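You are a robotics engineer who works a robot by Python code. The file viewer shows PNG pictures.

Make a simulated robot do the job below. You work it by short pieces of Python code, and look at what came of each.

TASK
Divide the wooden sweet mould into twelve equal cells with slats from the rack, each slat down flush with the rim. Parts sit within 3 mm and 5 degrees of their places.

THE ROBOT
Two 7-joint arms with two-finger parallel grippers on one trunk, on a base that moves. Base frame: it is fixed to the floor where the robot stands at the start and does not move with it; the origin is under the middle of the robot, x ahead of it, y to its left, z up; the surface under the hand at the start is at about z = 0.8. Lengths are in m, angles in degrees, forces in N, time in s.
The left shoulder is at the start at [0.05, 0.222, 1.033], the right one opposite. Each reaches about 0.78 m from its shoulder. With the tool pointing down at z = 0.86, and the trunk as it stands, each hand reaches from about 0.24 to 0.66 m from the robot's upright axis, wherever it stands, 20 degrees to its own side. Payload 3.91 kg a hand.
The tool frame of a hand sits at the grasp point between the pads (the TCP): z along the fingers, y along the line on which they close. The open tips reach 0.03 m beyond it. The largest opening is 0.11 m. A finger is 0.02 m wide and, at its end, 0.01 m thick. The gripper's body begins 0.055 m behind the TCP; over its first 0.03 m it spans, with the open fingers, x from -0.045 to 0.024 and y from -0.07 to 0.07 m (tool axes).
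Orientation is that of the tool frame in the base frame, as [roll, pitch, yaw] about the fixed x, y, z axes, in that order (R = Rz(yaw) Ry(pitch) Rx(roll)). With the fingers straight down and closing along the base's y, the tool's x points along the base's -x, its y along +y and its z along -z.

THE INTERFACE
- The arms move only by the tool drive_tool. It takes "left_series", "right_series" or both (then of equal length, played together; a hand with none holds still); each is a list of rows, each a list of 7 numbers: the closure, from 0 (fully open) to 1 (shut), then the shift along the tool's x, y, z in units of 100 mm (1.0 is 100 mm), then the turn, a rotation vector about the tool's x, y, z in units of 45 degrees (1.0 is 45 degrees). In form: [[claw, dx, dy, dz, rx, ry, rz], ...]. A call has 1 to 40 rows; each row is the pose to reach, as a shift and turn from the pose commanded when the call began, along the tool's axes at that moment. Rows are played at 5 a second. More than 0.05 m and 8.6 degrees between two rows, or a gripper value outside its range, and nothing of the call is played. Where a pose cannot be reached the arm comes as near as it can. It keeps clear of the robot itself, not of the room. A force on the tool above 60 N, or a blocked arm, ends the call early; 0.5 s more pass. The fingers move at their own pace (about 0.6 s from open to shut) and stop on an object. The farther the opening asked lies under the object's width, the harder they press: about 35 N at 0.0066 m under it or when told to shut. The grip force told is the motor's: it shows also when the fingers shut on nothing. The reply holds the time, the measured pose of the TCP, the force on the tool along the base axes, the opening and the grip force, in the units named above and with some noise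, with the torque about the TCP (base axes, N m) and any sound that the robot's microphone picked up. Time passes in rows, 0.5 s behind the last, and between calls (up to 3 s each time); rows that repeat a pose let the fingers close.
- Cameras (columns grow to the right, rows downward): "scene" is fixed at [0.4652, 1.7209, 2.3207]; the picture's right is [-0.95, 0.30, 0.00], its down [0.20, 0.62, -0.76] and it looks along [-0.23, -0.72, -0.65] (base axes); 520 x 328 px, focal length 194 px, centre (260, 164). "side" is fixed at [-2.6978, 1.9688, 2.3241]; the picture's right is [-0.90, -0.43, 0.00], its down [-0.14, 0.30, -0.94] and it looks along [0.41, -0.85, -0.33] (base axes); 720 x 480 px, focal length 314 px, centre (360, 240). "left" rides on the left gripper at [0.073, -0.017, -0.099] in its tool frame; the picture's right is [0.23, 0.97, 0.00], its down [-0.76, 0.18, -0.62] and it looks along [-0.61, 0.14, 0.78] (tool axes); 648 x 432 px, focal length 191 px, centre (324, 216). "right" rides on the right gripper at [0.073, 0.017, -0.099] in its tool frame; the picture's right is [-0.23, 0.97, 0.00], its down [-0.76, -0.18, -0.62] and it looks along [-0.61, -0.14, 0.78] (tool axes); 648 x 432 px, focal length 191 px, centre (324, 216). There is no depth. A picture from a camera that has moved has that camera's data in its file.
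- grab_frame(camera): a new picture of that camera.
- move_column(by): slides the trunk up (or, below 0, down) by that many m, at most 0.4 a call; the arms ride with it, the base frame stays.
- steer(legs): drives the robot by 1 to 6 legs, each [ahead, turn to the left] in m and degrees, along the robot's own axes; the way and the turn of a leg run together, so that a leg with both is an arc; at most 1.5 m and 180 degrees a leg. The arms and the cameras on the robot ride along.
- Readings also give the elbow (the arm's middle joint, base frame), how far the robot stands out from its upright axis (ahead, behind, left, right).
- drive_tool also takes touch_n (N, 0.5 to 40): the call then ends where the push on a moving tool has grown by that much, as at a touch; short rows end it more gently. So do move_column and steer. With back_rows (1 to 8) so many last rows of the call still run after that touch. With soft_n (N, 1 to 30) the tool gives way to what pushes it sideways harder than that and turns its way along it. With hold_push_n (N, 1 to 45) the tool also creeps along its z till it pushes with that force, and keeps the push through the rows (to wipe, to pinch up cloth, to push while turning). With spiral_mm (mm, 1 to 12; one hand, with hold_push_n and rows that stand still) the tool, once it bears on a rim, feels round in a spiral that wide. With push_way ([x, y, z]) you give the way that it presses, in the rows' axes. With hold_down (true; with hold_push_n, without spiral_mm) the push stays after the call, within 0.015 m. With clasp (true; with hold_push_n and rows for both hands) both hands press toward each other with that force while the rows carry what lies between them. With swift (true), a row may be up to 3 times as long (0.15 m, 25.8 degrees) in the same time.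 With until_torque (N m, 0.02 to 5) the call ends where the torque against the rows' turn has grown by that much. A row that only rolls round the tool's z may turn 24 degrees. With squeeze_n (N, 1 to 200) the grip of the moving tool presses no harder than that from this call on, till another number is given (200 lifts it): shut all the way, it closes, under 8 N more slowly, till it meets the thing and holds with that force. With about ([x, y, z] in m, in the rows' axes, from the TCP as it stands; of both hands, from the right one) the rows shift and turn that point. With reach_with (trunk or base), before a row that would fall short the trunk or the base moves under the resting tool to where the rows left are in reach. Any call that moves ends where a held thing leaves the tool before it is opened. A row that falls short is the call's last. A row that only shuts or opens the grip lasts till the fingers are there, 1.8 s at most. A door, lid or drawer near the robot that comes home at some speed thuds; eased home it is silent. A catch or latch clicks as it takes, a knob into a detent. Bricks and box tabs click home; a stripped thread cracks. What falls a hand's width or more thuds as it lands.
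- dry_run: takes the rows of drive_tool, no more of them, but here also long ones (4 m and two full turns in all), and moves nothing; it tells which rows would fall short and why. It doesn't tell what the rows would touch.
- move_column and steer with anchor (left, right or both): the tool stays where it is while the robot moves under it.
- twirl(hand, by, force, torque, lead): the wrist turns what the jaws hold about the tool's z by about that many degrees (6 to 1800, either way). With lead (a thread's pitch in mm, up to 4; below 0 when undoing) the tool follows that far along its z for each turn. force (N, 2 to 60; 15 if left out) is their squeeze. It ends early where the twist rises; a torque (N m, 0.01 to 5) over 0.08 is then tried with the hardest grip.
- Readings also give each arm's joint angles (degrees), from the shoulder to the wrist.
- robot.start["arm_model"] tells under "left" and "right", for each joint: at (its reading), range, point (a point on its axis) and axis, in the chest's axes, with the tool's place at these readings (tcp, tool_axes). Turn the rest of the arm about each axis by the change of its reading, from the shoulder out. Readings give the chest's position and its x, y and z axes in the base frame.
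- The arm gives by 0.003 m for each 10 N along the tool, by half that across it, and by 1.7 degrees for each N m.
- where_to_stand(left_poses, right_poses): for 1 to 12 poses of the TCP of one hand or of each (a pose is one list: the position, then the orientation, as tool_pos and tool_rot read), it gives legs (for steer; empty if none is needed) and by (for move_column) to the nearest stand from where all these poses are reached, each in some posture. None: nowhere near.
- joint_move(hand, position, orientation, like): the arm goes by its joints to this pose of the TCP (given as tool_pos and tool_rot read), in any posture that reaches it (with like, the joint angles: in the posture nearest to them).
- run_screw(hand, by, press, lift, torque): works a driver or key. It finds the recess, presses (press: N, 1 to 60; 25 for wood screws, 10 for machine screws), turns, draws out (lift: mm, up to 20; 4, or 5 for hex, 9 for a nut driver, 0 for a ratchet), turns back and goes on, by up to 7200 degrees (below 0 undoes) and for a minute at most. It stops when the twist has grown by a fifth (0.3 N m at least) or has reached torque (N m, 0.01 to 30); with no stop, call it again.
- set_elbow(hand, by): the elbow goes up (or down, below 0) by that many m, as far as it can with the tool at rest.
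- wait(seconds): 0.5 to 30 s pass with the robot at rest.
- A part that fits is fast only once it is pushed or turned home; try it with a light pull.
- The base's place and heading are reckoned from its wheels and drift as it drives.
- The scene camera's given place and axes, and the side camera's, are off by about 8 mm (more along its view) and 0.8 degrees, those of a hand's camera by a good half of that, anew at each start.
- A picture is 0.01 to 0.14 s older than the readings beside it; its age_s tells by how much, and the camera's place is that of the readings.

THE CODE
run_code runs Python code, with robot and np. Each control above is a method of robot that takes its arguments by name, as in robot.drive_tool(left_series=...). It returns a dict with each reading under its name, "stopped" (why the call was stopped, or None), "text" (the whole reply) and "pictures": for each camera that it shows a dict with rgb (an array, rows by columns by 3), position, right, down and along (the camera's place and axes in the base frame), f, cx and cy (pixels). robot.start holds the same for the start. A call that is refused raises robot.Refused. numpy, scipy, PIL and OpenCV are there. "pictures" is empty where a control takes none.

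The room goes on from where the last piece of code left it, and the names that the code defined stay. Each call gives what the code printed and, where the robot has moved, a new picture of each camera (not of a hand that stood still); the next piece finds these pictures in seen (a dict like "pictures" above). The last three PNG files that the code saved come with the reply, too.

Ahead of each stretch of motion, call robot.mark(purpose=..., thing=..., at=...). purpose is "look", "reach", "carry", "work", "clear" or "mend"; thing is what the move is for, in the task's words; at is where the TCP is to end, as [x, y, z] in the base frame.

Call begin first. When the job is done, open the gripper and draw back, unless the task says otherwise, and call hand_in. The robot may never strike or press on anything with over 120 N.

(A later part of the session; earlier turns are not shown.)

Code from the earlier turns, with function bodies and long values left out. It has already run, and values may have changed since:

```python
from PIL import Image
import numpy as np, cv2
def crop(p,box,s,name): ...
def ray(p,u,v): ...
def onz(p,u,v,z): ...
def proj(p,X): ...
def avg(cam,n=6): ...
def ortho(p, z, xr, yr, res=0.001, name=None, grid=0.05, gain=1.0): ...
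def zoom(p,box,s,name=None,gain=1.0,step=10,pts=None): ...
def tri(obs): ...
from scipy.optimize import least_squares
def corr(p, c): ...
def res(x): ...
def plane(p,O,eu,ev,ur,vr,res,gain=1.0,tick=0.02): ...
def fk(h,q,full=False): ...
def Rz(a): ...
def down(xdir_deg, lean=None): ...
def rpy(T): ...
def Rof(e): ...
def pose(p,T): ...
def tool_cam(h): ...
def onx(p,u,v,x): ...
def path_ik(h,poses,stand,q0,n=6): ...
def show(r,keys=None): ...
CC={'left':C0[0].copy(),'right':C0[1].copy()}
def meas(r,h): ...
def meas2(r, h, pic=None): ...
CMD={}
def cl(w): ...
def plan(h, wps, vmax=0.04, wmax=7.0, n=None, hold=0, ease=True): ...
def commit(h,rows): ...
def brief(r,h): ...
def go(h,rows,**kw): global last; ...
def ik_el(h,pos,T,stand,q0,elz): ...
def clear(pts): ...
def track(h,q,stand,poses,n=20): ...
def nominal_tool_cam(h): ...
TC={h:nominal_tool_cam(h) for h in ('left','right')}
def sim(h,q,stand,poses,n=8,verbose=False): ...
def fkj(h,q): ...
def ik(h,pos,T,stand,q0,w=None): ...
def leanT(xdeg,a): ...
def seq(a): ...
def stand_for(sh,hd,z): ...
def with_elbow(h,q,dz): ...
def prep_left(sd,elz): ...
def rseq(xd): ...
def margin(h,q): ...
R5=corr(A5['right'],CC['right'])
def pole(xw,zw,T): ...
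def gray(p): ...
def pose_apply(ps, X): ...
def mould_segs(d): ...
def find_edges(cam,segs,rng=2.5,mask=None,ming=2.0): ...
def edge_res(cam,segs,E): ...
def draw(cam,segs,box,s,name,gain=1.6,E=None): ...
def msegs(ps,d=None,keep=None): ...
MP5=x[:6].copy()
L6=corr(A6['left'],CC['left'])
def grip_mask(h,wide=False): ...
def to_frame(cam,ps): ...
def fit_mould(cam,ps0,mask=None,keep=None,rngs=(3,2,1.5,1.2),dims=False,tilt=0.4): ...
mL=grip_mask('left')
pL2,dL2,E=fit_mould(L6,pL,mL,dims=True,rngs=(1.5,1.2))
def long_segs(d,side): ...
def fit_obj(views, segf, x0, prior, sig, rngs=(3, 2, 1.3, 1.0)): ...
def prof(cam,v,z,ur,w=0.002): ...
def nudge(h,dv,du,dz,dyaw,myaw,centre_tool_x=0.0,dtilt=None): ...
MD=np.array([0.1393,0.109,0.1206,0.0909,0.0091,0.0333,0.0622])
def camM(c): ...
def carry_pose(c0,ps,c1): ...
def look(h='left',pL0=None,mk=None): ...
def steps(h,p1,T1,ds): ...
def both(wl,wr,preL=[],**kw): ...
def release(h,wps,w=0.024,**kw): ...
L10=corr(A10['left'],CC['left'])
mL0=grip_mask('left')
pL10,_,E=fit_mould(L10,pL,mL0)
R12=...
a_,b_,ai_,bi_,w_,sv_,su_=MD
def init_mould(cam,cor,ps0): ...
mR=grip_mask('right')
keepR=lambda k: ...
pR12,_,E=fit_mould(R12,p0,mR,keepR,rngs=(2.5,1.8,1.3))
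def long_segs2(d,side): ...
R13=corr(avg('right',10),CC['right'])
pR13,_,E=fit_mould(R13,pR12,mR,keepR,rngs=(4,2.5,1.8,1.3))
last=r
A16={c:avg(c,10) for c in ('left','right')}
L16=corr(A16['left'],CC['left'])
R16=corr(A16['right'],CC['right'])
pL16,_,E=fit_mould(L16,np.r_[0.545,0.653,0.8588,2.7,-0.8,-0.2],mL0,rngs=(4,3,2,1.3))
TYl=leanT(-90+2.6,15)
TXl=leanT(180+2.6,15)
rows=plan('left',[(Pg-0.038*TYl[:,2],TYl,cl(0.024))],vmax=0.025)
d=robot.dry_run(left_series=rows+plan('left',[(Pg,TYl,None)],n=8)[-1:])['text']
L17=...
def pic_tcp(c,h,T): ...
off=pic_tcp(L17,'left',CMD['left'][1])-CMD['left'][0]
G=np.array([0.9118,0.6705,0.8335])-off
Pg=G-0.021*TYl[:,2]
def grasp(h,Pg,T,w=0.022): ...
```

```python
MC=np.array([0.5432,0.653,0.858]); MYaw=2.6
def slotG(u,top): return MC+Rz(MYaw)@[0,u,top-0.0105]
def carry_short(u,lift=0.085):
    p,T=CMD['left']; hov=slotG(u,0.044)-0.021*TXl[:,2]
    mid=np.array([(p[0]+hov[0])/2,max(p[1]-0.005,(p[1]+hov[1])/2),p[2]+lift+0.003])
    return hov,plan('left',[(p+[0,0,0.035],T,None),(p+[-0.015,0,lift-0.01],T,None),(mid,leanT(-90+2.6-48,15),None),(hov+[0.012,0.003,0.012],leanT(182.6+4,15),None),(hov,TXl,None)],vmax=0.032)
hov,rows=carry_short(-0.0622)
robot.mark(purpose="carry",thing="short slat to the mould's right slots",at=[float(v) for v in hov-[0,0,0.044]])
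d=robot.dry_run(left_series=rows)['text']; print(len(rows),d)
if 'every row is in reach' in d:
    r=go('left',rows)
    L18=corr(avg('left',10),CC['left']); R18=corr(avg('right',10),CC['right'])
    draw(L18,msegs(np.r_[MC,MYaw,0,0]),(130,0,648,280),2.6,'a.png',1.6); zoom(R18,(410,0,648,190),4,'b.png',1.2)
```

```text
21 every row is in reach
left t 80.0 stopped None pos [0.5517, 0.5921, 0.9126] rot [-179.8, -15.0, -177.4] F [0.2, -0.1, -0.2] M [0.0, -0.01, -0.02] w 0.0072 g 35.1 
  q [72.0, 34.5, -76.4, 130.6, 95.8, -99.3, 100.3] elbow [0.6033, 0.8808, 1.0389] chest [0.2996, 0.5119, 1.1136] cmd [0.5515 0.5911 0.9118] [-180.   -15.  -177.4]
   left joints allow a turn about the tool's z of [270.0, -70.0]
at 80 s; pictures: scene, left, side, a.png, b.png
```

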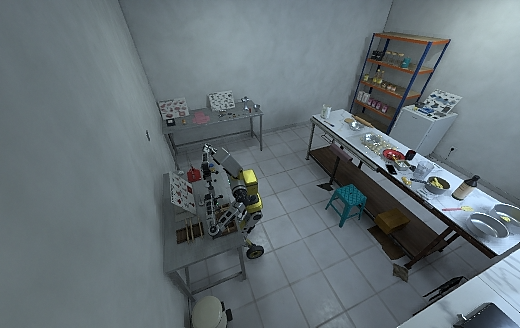

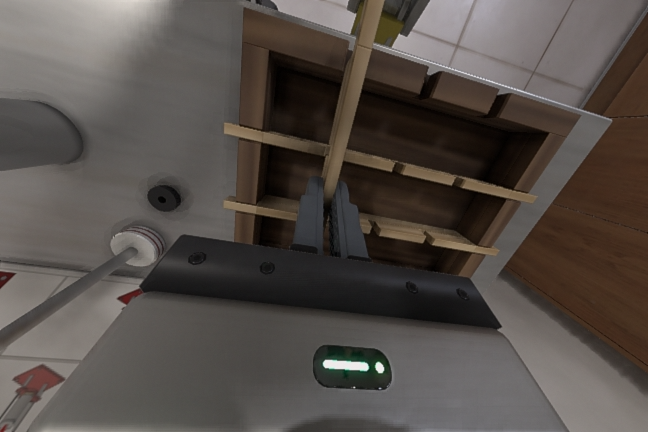

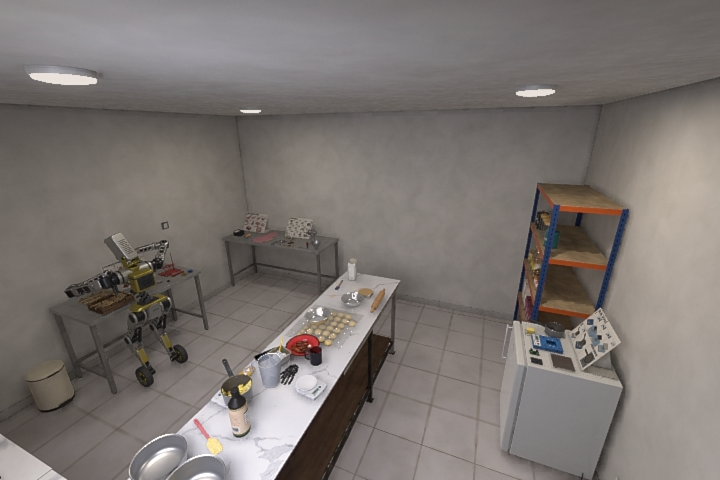

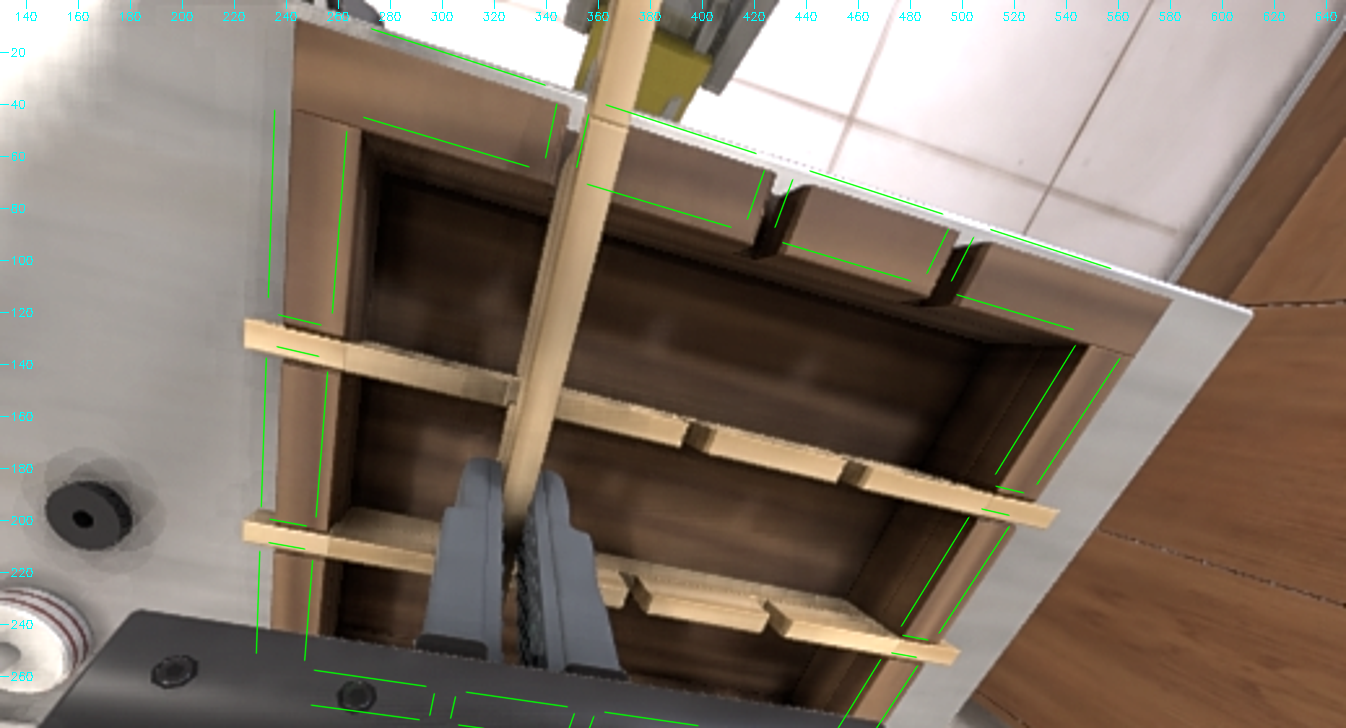

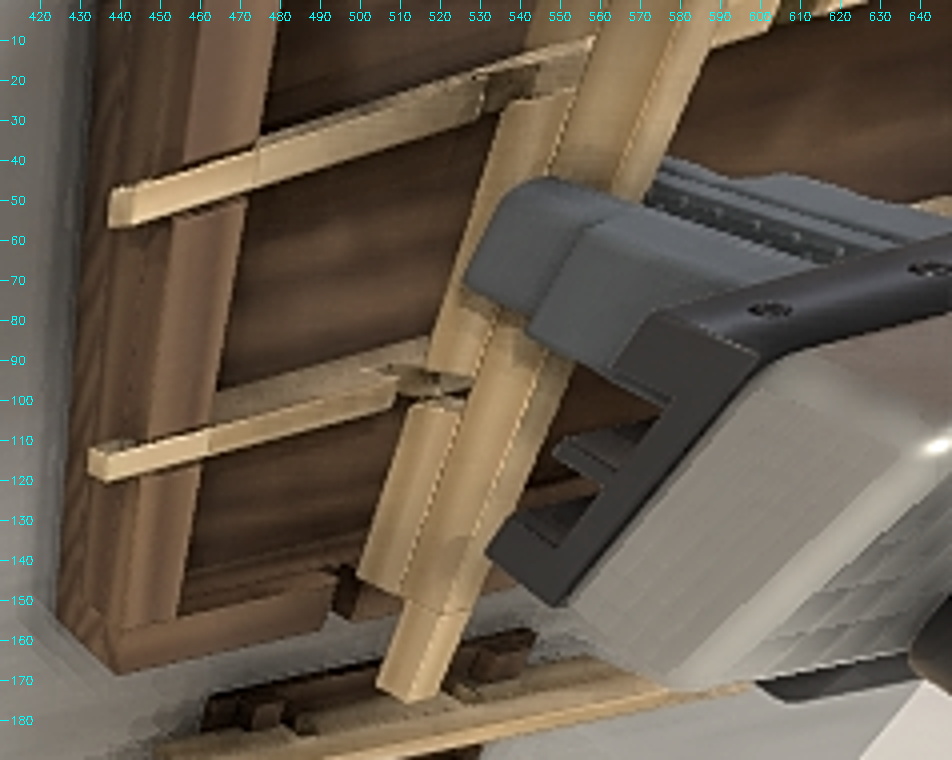

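```python
SD=np.array([0.0082,0.036,0.0135,0.090,0.1198,0.009,0.018])
def short_segs(d,side):
    t,H,er,hb,hl,w,nd=d; sv=MD[5]; S_={}; m=0.004
    for i,(v0,v1) in enumerate([(-hl+m,-hb),(-hb,-sv),(-sv,0),(0,sv),(sv,hb),(hb,hl-m)]):
        S_[f'top_far{i}']=([v0,-side*t/2,0],[v1,-side*t/2,0]); S_[f'top_near{i}']=([v0,side*t/2,0],[v1,side*t/2,0])
    for i,(v0,v1) in enumerate([(-hb+m,-sv-w/2-m),(-sv+w/2+m,sv-w/2-m),(sv+w/2+m,hb-m)]): S_[f'bot{i}']=([v0,side*t/2,-H],[v1,side*t/2,-H])
    for s,nm in ((-1,'N'),(1,'F')):
        S_['end'+nm]=([s*hl,-t/2+0.001,0],[s*hl,t/2-0.001,0]); S_['endside'+nm]=([s*hl,side*t/2,-0.002],[s*hl,side*t/2,-er+0.002])
        S_['earbot'+nm]=([s*(hb+m),side*t/2,-er],[s*(hl-m),side*t/2,-er]); S_['step'+nm]=([s*hb,side*t/2,-er-0.005],[s*hb,side*t/2,-H+0.003])
        S_['seam'+nm]=([s*hb,-t/2+0.001,0],[s*hb,t/2-0.001,0])
    return {k:np.array(v,float) for k,v in S_.items()}
cor=[((-b_,-a_,0),(243.5,8)),((-bi_,-ai_,0),(269,49.5)),((-b_,a_,0),(580,115.5)),((-bi_,ai_,0),(549,132)),((-b_,-w_/2,0),(427.5,66)),((-bi_,w_/2,0),(429,94.5))]
p0=init_mould(L18,cor,np.r_[MC,MYaw,0,0])
mS=grip_mask('left'); cv2.fillPoly(mS,[np.array([(360,0),(386,0),(341,182),(318,182),(342,70)],np.int32)],1)
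keepS=lambda k: not (k.startswith('Rs') or k.startswith('Ls') or k.startswith('F'))
pL18,_,E=fit_mould(L18,p0,mS,keepS,rngs=(2.5,1.8,1.3)); draw(L18,msegs(pL18,None,keepS),(200,0,610,280),3,'a.png',1.6,E)
keepB=lambda k: not (k.startswith('Rs') or k.startswith('L') or k.startswith('N'))
cor=[((b_,-a_,0),(439.5,168.5)),((bi_,-ai_,0),(454.5,155)),((-sv_-w_/2,-a_,0),(455.5,41.5)),((b_,su_+w_/2,0),(601,132.5))]
pR16=init_mould(R16,cor,np.r_[MC,MYaw,0,0]); pR16,_,E=fit_mould(R16,pR16,None,keepB,rngs=(2.5,1.8,1.3),tilt=0.3)
draw(R16,msegs(pR16,None,keepB),(410,0,648,190),4,'b.png',1.2,E)
Lm18=to_frame(L18,pL18); Rm16=to_frame(R16,pR16); print(Lm18['position'],Rm16['position'])
zoom(L18,(310,0,400,200),6,'c.png',1.5)
```

```text
init [ 0.5453  0.6564  0.8574  2.5326  0.4459 -0.1396] 2.0
mould [0.5457 0.6571 0.8575 2.5394 0.2454 0.4803]  n 87 med 0.186
init [ 0.5442  0.6546  0.8585  2.4685 -0.1408  0.0314] 0.7
mould [ 0.5463  0.6558  0.8561  2.3946 -0.0767 -0.0324]  n 52 med 0.111
[-0.0472 -0.0803  0.1717] [-0.0557 -0.2797  0.2721]
at 80 s; pictures: a.png, b.png, c.png
```

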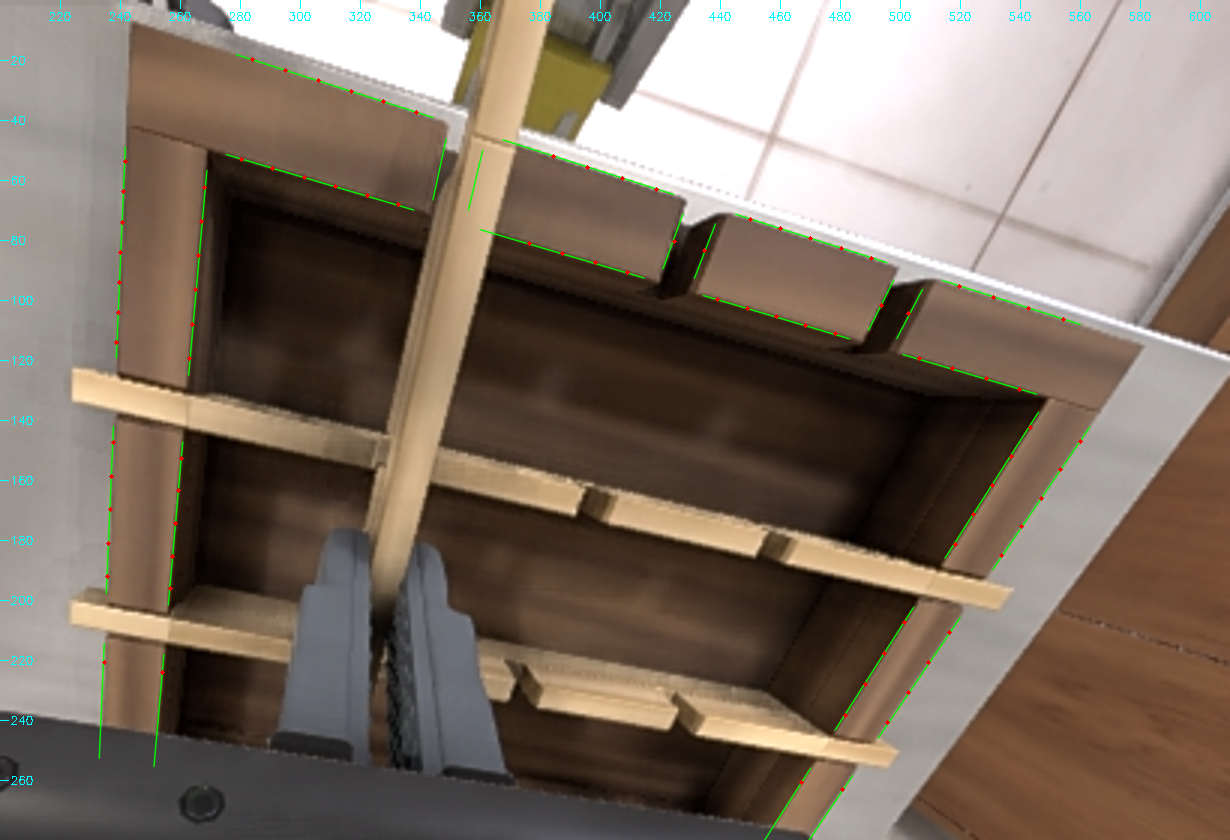

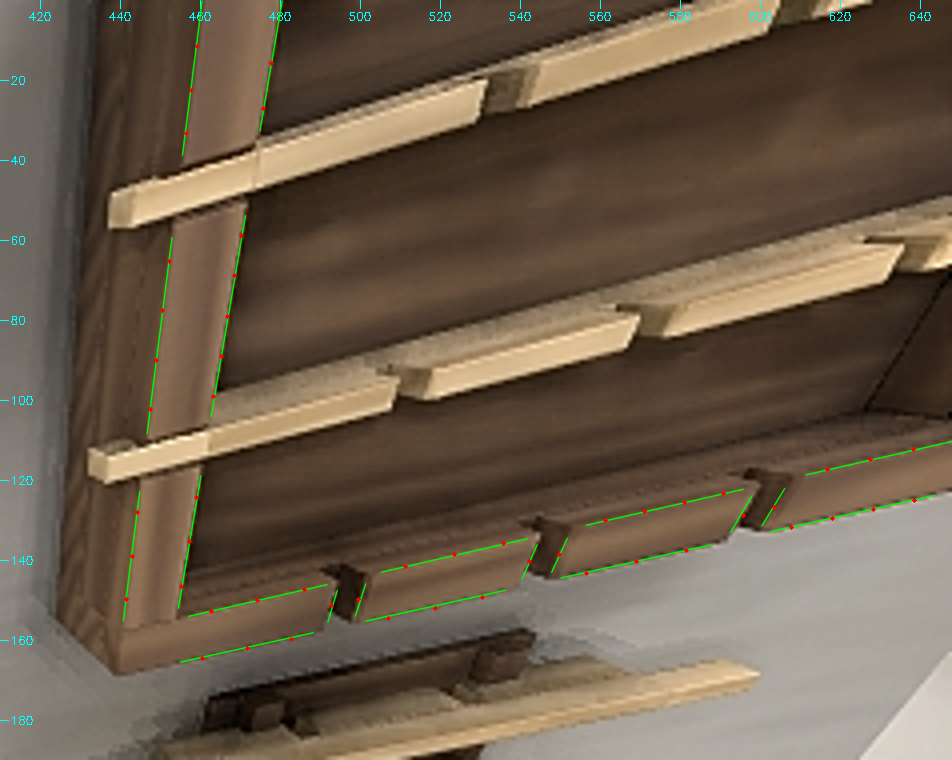

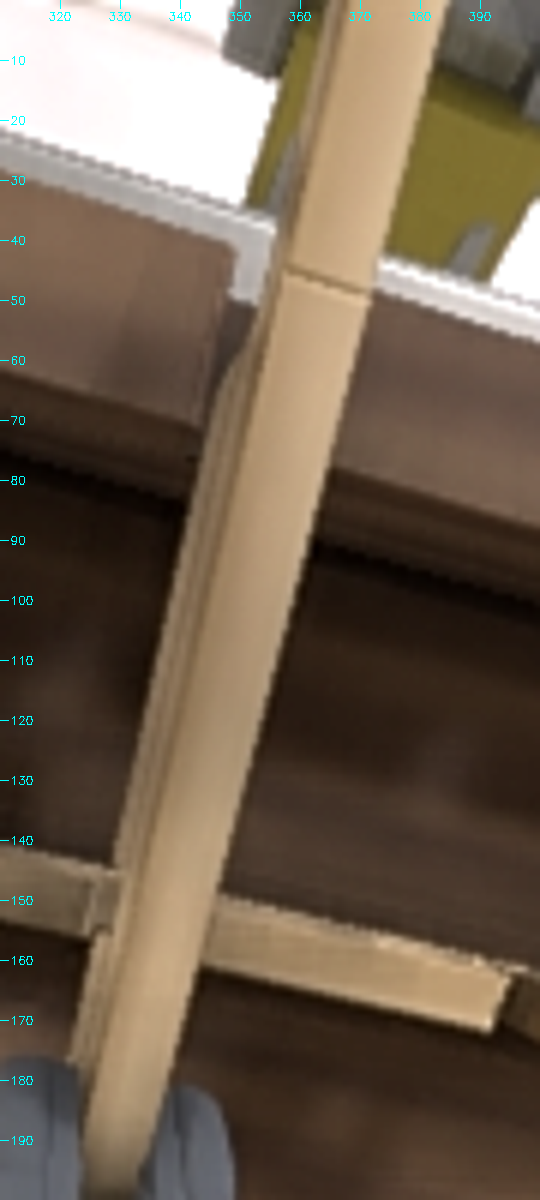

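```python
views=[(L6,pL2,mL,None),(L10,pL10,mL0,None),(R12,pR12,mR,keepR),(R13,pR13,mR,keepR),(L16,pL16,mL0,lambda k:not k.startswith('Ls')),(L18,pL18,mS,keepS),(R16,pR16,None,keepB),(R5,MP5,None,None)]
x=np.r_[MD,np.concatenate([v[1] for v in views])]
for rg in (2.2,1.5,1.2):
    Es=[find_edges(c,msegs(x[7+6*i:13+6*i],x[:7],kp),rng=rg,mask=mk) for i,(c,_,mk,kp) in enumerate(views)]
    def f(v):
        out=[[(v[6]-0.0622)/1e-5]]
        for i,(c,_,mk,kp) in enumerate(views):
            ps=v[7+6*i:13+6*i]; sg=mould_segs(v[:7]); sg={k:pose_apply(ps,sg[k]) for k in Es[i]}
            out+=[np.concatenate(list(edge_res(c,sg,Es[i]).values()))/0.3,ps[4:6]/0.5]
        return np.concatenate(out)
    s=least_squares(f,x,loss='cauchy',x_scale=np.r_[[1e-3]*7,([1e-3]*3+[1]*3)*len(views)],max_nfev=15); x=s.x
print(x[:7].round(5),np.median(np.abs(s.fun))*0.3); print(x[7:].reshape(-1,6).round(4))
MD=x[:7].copy(); pL18=x[7+30:13+30].copy(); pR16=x[7+36:13+36].copy()
print({k:v.mean().round(1) for k,v in edge_res(L18,msegs(pL18),Es[5]).items()})
Lm18=to_frame(L18,pL18)
mB=np.zeros((432,648),np.uint8); cv2.fillPoly(mB,[np.array([(535,0),(648,0),(648,190),(495,190),(492,145),(515,80)],np.int32)],1)
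pR18,_,E=fit_mould(R18,pR16,mB,keepB,rngs=(1.5,1.2),tilt=0.3)
Rm18=dict(to_frame(R16,pR16)); Rm18['rgb']=R18['rgb']; print(Rm18['position'],to_frame(R18,pR18)['position'], np.abs(R18['rgb'][20:170,425:490].astype(float)-R16['rgb'][20:170,425:490]).mean())
print(onz(Lm18,364.7,47.3,0.044),onz(Rm18,513.5,175.5,0.044),onz(Rm18,519,174.5,0.044))
```

```text
[0.1389 0.1091 0.1207 0.091  0.009  0.0336 0.0622] 0.09821786565520542
[[ 0.5448  0.6532  0.8558  2.6604 -0.6983 -0.3433]
 [ 0.5452  0.6524  0.8589  2.7811 -0.9538 -0.3732]
 [ 0.5513  0.6523  0.8593  2.5849 -0.3226 -0.2728]
 [ 0.5493  0.6526  0.8581  2.6259 -0.4032 -0.3439]
 [ 0.5429  0.6528  0.8574  2.6372 -0.8183 -0.1426]
 [ 0.546   0.6572  0.858   2.585   0.0939  0.5344]
 [ 0.5447  0.6536  0.8585  2.2013 -0.5654 -0.261 ]
 [ 0.5452  0.6539  0.856   2.5587  0.1609  0.2705]]
{'No0': np.float64(0.0), 'Ni0': np.float64(-0.2), 'No1': np.float64(0.2), 'Ni1': np.float64(-0.2), 'No2': np.float64(0.2), 'Ni2': np.float64(-0.1), 'No3': np.float64(0.1), 'Ni3': np.float64(-0.1), 'Ns1-': np.float64(0.2), 'Ns1+': np.float64(-0.5), 'Ns2-': np.float64(-0.1), 'Ns2+': np.float64(-0.7), 'Lo0': np.float64(-0.1), 'Li0': np.float64(-0.1), 'Lo1': np.float64(0.1), 'Li1': np.float64(0.0), 'Lo2': np.float64(0.0), 'Li2': np.float64(0.0), 'Ro0': np.float64(0.1), 'Ri0': np.float64(-0.0), 'Ro1': np.float64(0.1), 'Ri1': np.float64(-0.2), 'Ro2': np.float64(-0.1), 'Ri2': np.float64(-0.2)}
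mould [ 0.5459  0.6542  0.8586  2.3381 -0.0096 -0.0349]  n 26 med 0.063
[-0.0521 -0.2801  0.2675] [-0.0542 -0.2774  0.2695] 7.861128205128205
[-0.0927 -0.062   0.044 ] [ 0.1159 -0.0672  0.044 ] [ 0.1161 -0.0608  0.044 ]
at 80 s; pictures: none, as the robot has not moved
```

```python
a_,b_,ai_,bi_,w_,sv_,su_=MD
Rm18=to_frame(R18,pR18)
mF=np.zeros((432,648),np.uint8); cv2.fillPoly(mF,[np.array([(524,70),(536,42),(575,36),(648,40),(648,190),(545,155),(528,138),(548,110),(552,92),(535,82)],np.int32)],1)
kLs=['top_far0','top_far1','top_far2','bot0']; kRs=['top_far1','top_far2','top_far4','top_far5','bot1','bot2','endF','earbotF','stepF']
sigS=np.r_[0.01,0.01,0.01,2,0.7,1.0,3e-4,4e-4,1e-3,3e-4,3e-4,5e-4,1e-3]
x0=np.r_[-0.003,-0.0625,0.044,0,0,0,SD]
xs,sgs,Es=fit_obj([(Lm18,-1,kLs,mL0*0),(Rm18,-1,kRs,mF)],short_segs,x0,x0,sigS,rngs=(3,2,1.3,1.0))
draw(Lm18,sgs[0],(310,0,400,200),5,'a.png',1.5,Es[0]); draw(Rm18,sgs[1],(480,0,620,190),5,'b.png',1.2,Es[1])
zt=xs[2]; print('v from seam',onz(Lm18,364.7,47.3,zt)[0]+0.090)
print('notch by L',onz(Lm18,329.5,146,zt-0.036),onz(Lm18,326,155.5,zt-0.036))
print('long slats: near top edges',onz(Lm18,370,155,0),onz(Lm18,368,166.5,0),'notch',onz(Lm18,394,166.5,0),onz(Lm18,403.5,168.5,0))
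```

```text
slat [-0.0019 -0.0619  0.0418 -0.0412 -0.6069  0.3663] [0.0083 0.036  0.0137 0.09   0.1198 0.009  0.018 ] 
  sd [0.0005 0.0003 0.0003 0.1285 0.642  0.2077]
v from seam -0.003431521130689563
notch by L [-0.0389 -0.0653  0.0058] [-0.0311 -0.0664  0.0058]
long slats: near top edges [-0.0391 -0.0285  0.    ] [-0.0293 -0.0271  0.    ] notch [-0.0343 -0.004   0.    ] [-0.0345  0.0053  0.    ]
at 80 s; pictures: a.png, b.png
```

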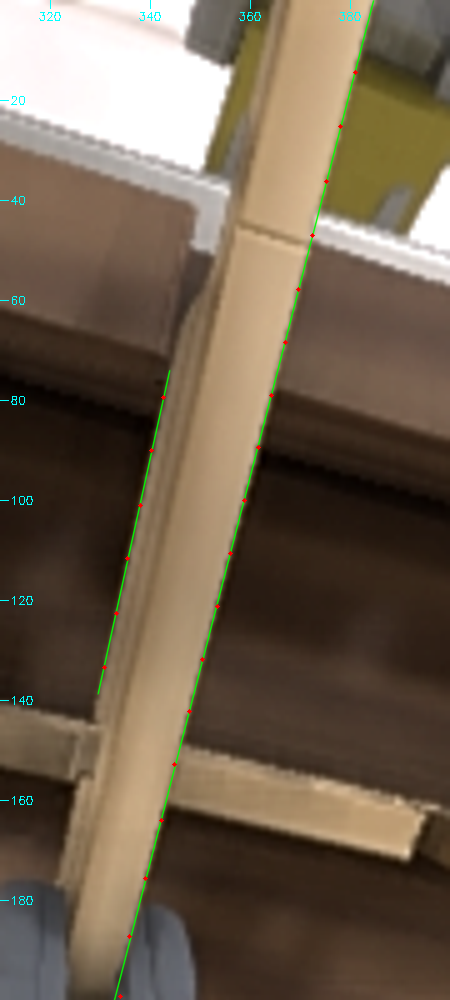

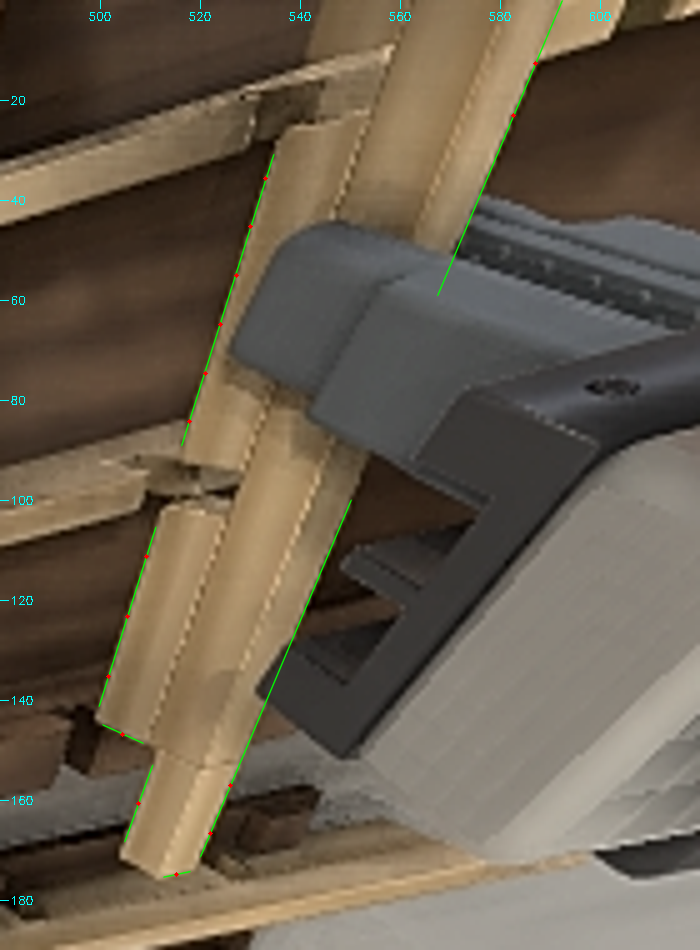

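```python
a=plane(Rm18,[0,-0.066,0],[1,0,0],[0,0,1],(-0.06,0.125),(-0.02,0.05),0.00016,1.2,0.005)
Image.fromarray(a).save('a.png')
b=plane(Lm18,[0,0,0.0],[1,0,0],[0,1,0],(-0.12,-0.01),(-0.08,-0.04),0.0001,1.7,0.005)
c=plane(Lm18,[0,0,0.006],[1,0,0],[0,1,0],(-0.12,-0.01),(-0.08,-0.04),0.0001,1.7,0.005)
Image.fromarray(np.vstack([b,c])).save('b.png')
```

```text
at 80 s; pictures: a.png, b.png
```

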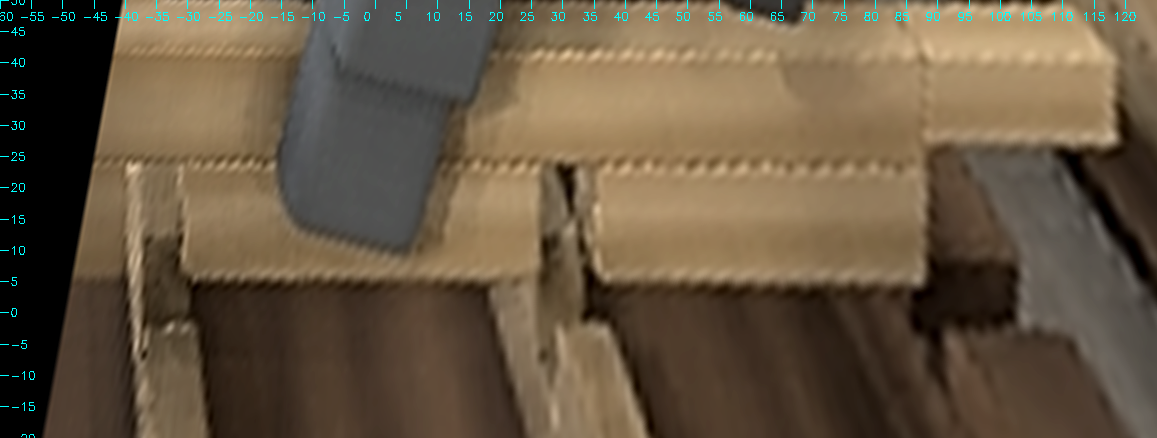

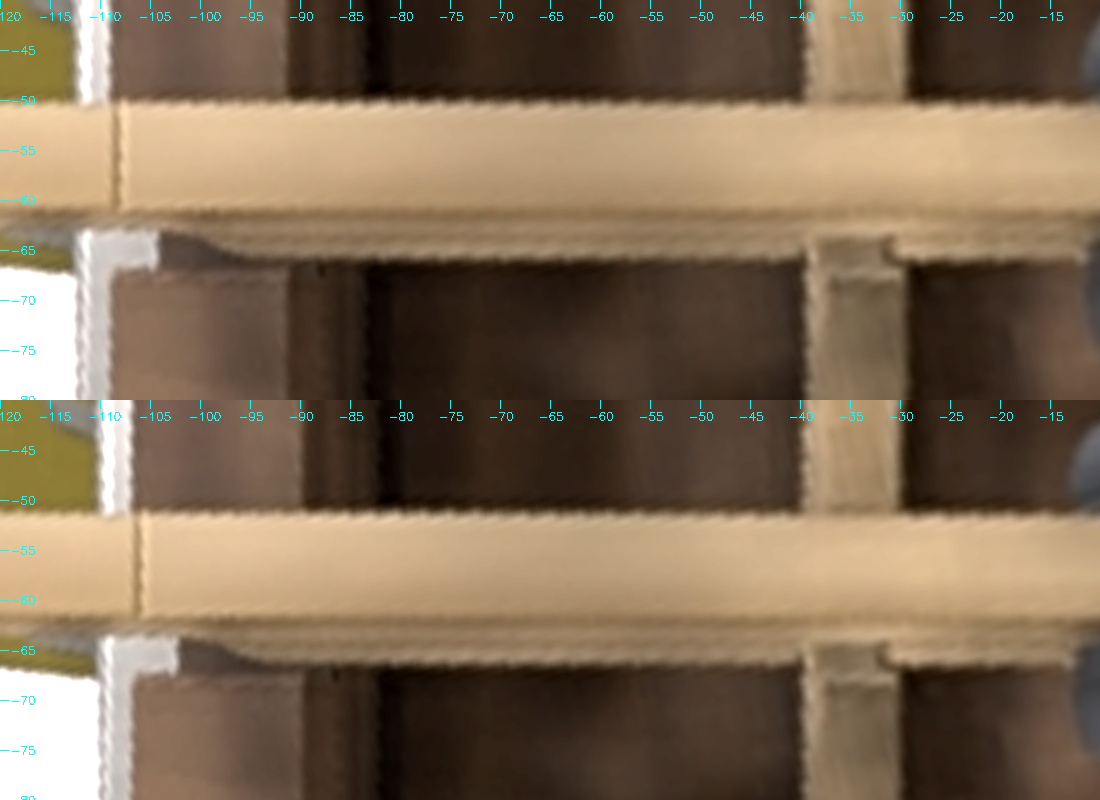

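```python
ps18=np.r_[-0.0021,xs[1],xs[2],xs[3],0,0]
p1,T1=nudge('left',0.0021,0.0,0.0,0.0,2.6)
rows=steps('left',p1,T1,np.r_[0.001,0.003,0.005,0.007,np.arange(0.010,0.040,0.003),0.041,0.043,0.045,0.0465])
r=go('left',rows,touch_n=8)
def track_mould(c0,ps0,mk,kp,h='left'):
    c=corr(avg(h,10),CC[h]); p,_,E=fit_mould(c,ps0,mk,kp,rngs=(4.5,3,1.8,1.3)); return c,p,E
L19,pL19,E=track_mould(L18,pL18,mS,keepS); print('slat',carry_pose(Lm18,ps18,to_frame(L19,pL19)))
draw(L19,msegs(pL19,None,keepS),(130,0,648,280),2.6,'a.png',1.6,E)
R19=corr(avg('right',10),CC['right']); zoom(R19,(410,0,648,190),4,'b.png',1.2)
```

```text
left t 82.8 stopped stopped in row 12 (left hand): the force on the tool changed by as much as was asked; the commanded pose now lies on the row's line, as far along as the tool got pos [0.5544, 0.5905, 0.8877] rot [-179.9, -15.4, -177.3] F [1.2, 0.2, 0.0] M [0.04, -0.03, -0.01] w 0.0072 g 35.1 
  q [69.4, 34.7, -78.9, 129.1, 91.8, -97.9, 98.1] elbow [0.598, 0.8793, 1.0271] chest [0.2996, 0.5118, 1.1135] cmd [0.5544 0.5905 0.8877] [-179.9  -15.4 -177.3]
   left joints allow a turn about the tool's z of [270.0, -70.0]
   stopped in row 12 (left hand) the force on the tool changed by as much as was asked; the commanded pose now lies on the row's line, as far along as the tool got
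mould [0.5459 0.6558 0.8579 2.5767 0.2079 0.6081]  n 105 med 0.11399999999999999
slat [ 0.001  -0.0628  0.0188 -0.0466  0.0227  0.3582]
at 83 s; pictures: scene, left, side, a.png, b.png
```

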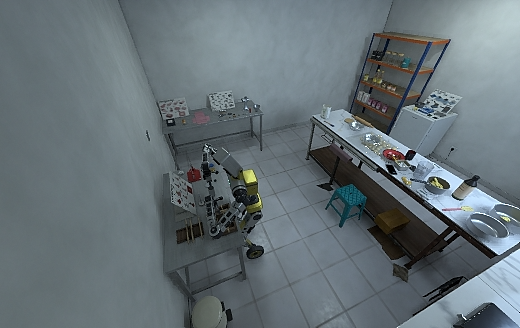

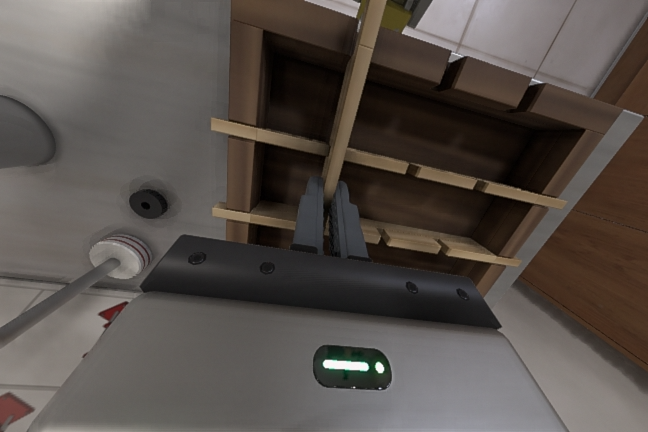

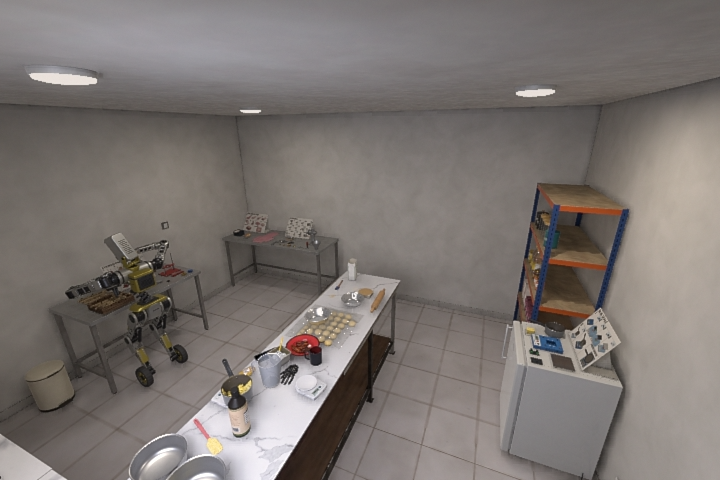

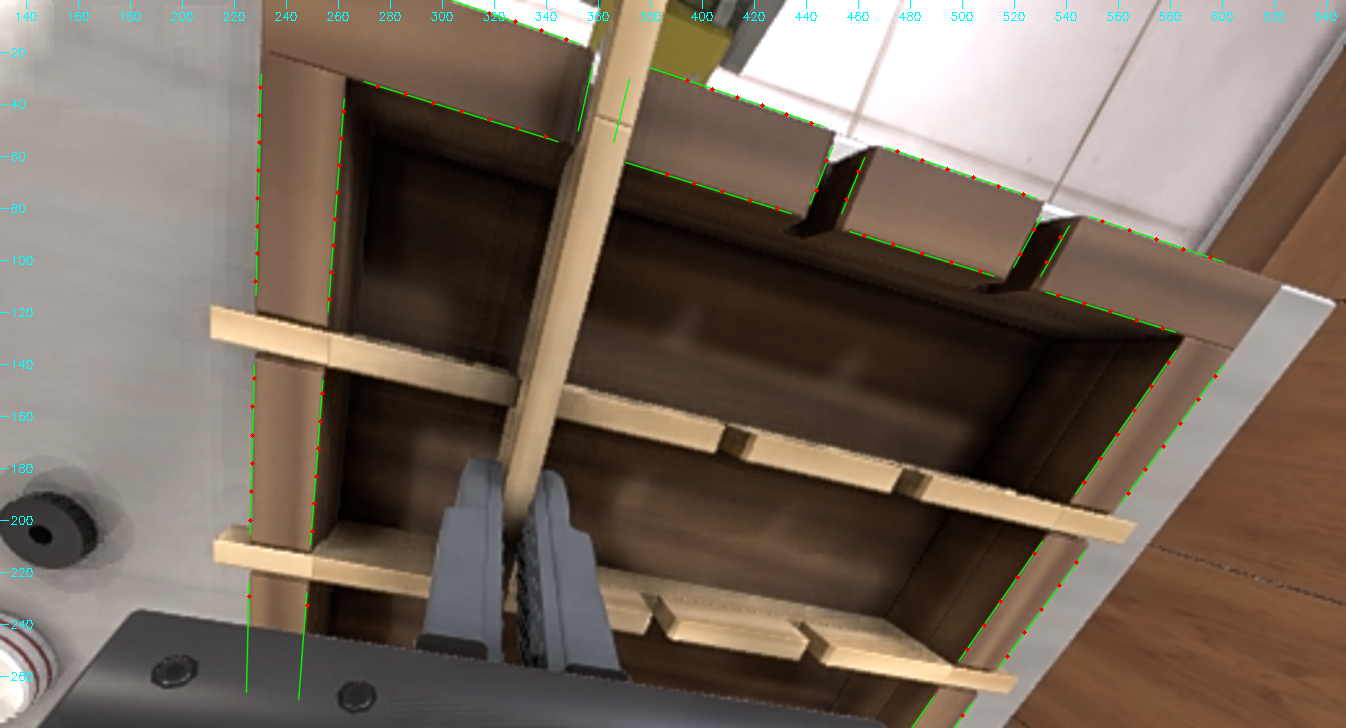

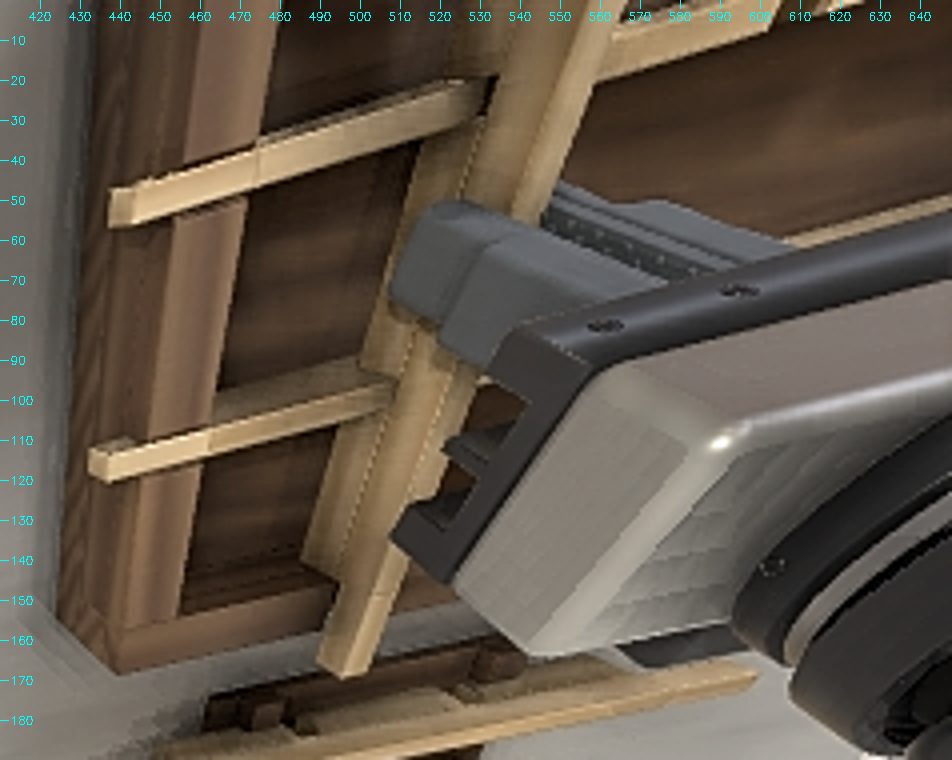

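```python
pR19,_,E=fit_mould(R19,pR18,mB,keepB,rngs=(1.5,1.2),tilt=0.3); Rm19=to_frame(R19,pR19); Lm19=to_frame(L19,pL19)
Image.fromarray(plane(Rm19,[0,-0.0665,0],[1,0,0],[0,0,1],(-0.06,0.125),(-0.035,0.03),0.00016,1.5,0.005)).save('a.png')
b=plane(Lm19,[0,0,0.0],[1,0,0],[0,1,0],(-0.12,-0.01),(-0.08,-0.04),0.0001,1.9,0.005)
c=plane(Lm19,[0,0,-0.017],[1,0,0],[0,1,0],(-0.12,-0.01),(-0.08,-0.04),0.0001,2.2,0.005)
Image.fromarray(np.vstack([b,c])).save('b.png')
print(onz(Lm19,365.5,47,0.019)[0]+0.09)
zoom(L19,(310,0,400,200),6,'c.png',1.5)
```

```text
mould [ 0.5463  0.6548  0.8574  2.3797 -0.0145 -0.0412]  n 26 med 0.075
-0.0007340815848882326
at 83 s; pictures: a.png, b.png, c.png
```

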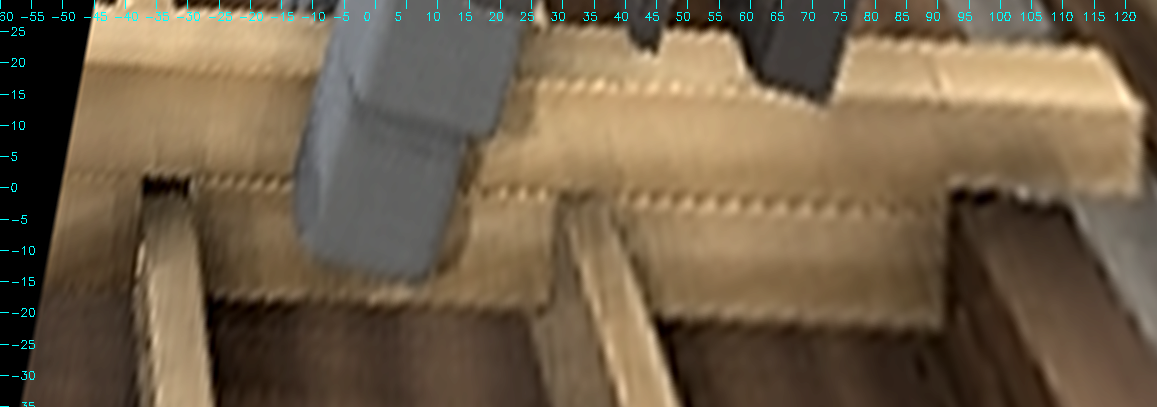

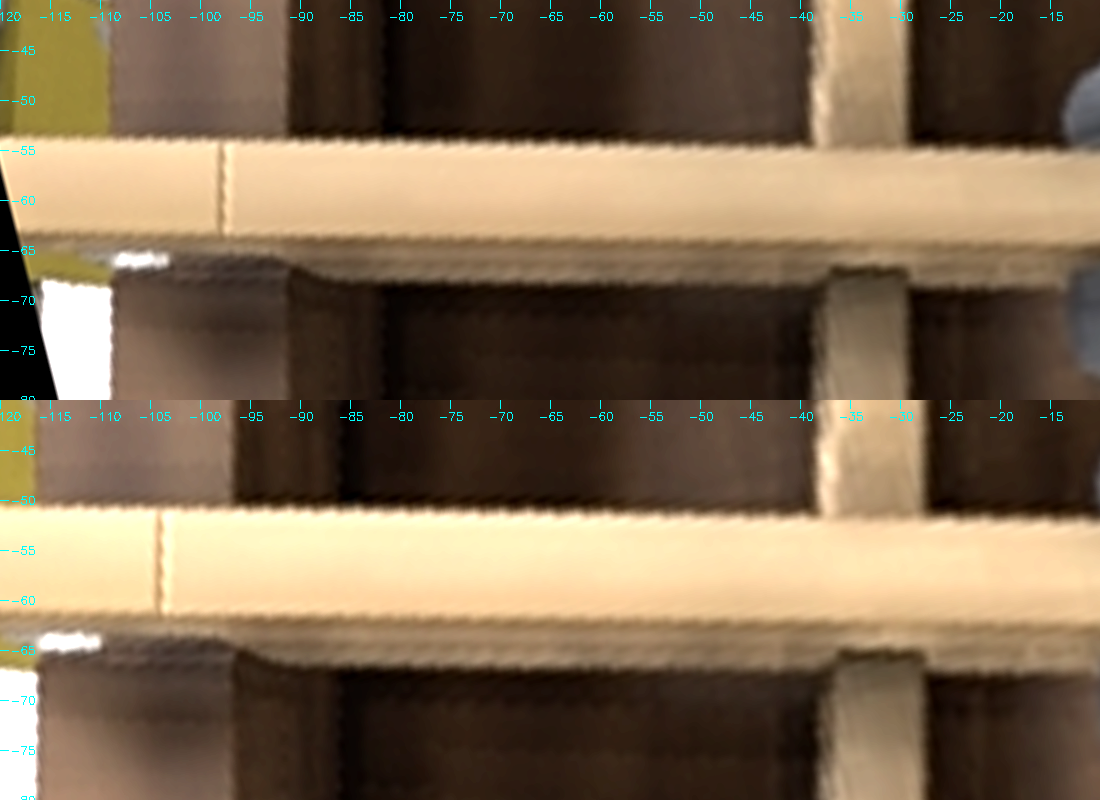

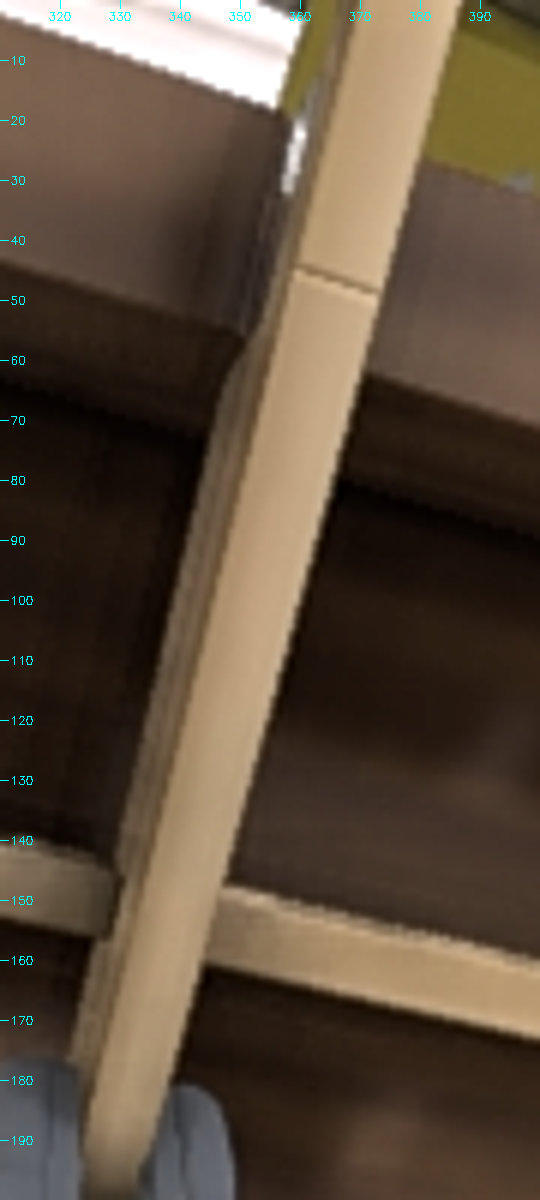

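```python
mF2=np.zeros((432,648),np.uint8); cv2.fillPoly(mF2,[np.array([(504,72),(516,48),(550,42),(648,50),(648,190),(525,150),(505,135),(522,112),(532,94),(515,85)],np.int32)],1)
def short_segs2(d,side):
    S_=short_segs(d,side); t,H,er,hb,hl,w,nd=d; sv=MD[5]
    S_['bot1']=np.array([[-0.026,side*t/2,-H],[0.026,side*t/2,-H]]); S_['bot2']=np.array([[0.05,side*t/2,-H],[0.086,side*t/2,-H]]); return S_
x0=np.r_[0.0005,-0.0628,0.0178,0,0,2.2,xs[6:]]
kRs=['top_far1','top_far2','top_far4','top_far5','bot1','bot2','endF','earbotF','stepF']
xs2,sgs,Es=fit_obj([(Lm19,-1,kLs,None),(Rm19,-1,kRs,mF2)],short_segs2,x0,x0,np.r_[0.01,0.01,0.01,2,0.7,2.0,2e-4,3e-4,5e-4,3e-4,3e-4,5e-4,1e-3],rngs=(2,1.3,1.0))
draw(Rm19,sgs[1],(470,0,590,180),5.5,'a.png',1.3,Es[1])
zoom(Rm19,(505,5,565,55),16,'b.png',1.9,step=5); zoom(Lm19,(315,130,355,170),20,'c.png',2.2,step=5)
```

```text
slat [ 0.002  -0.0625  0.0182 -0.2504 -0.8233  2.1994] [0.0084 0.0359 0.0139 0.0899 0.1199 0.009  0.018 ] 
  sd [0.0007 0.0002 0.0004 0.1514 0.4308 0.3124]
at 83 s; pictures: a.png, b.png, c.png
```

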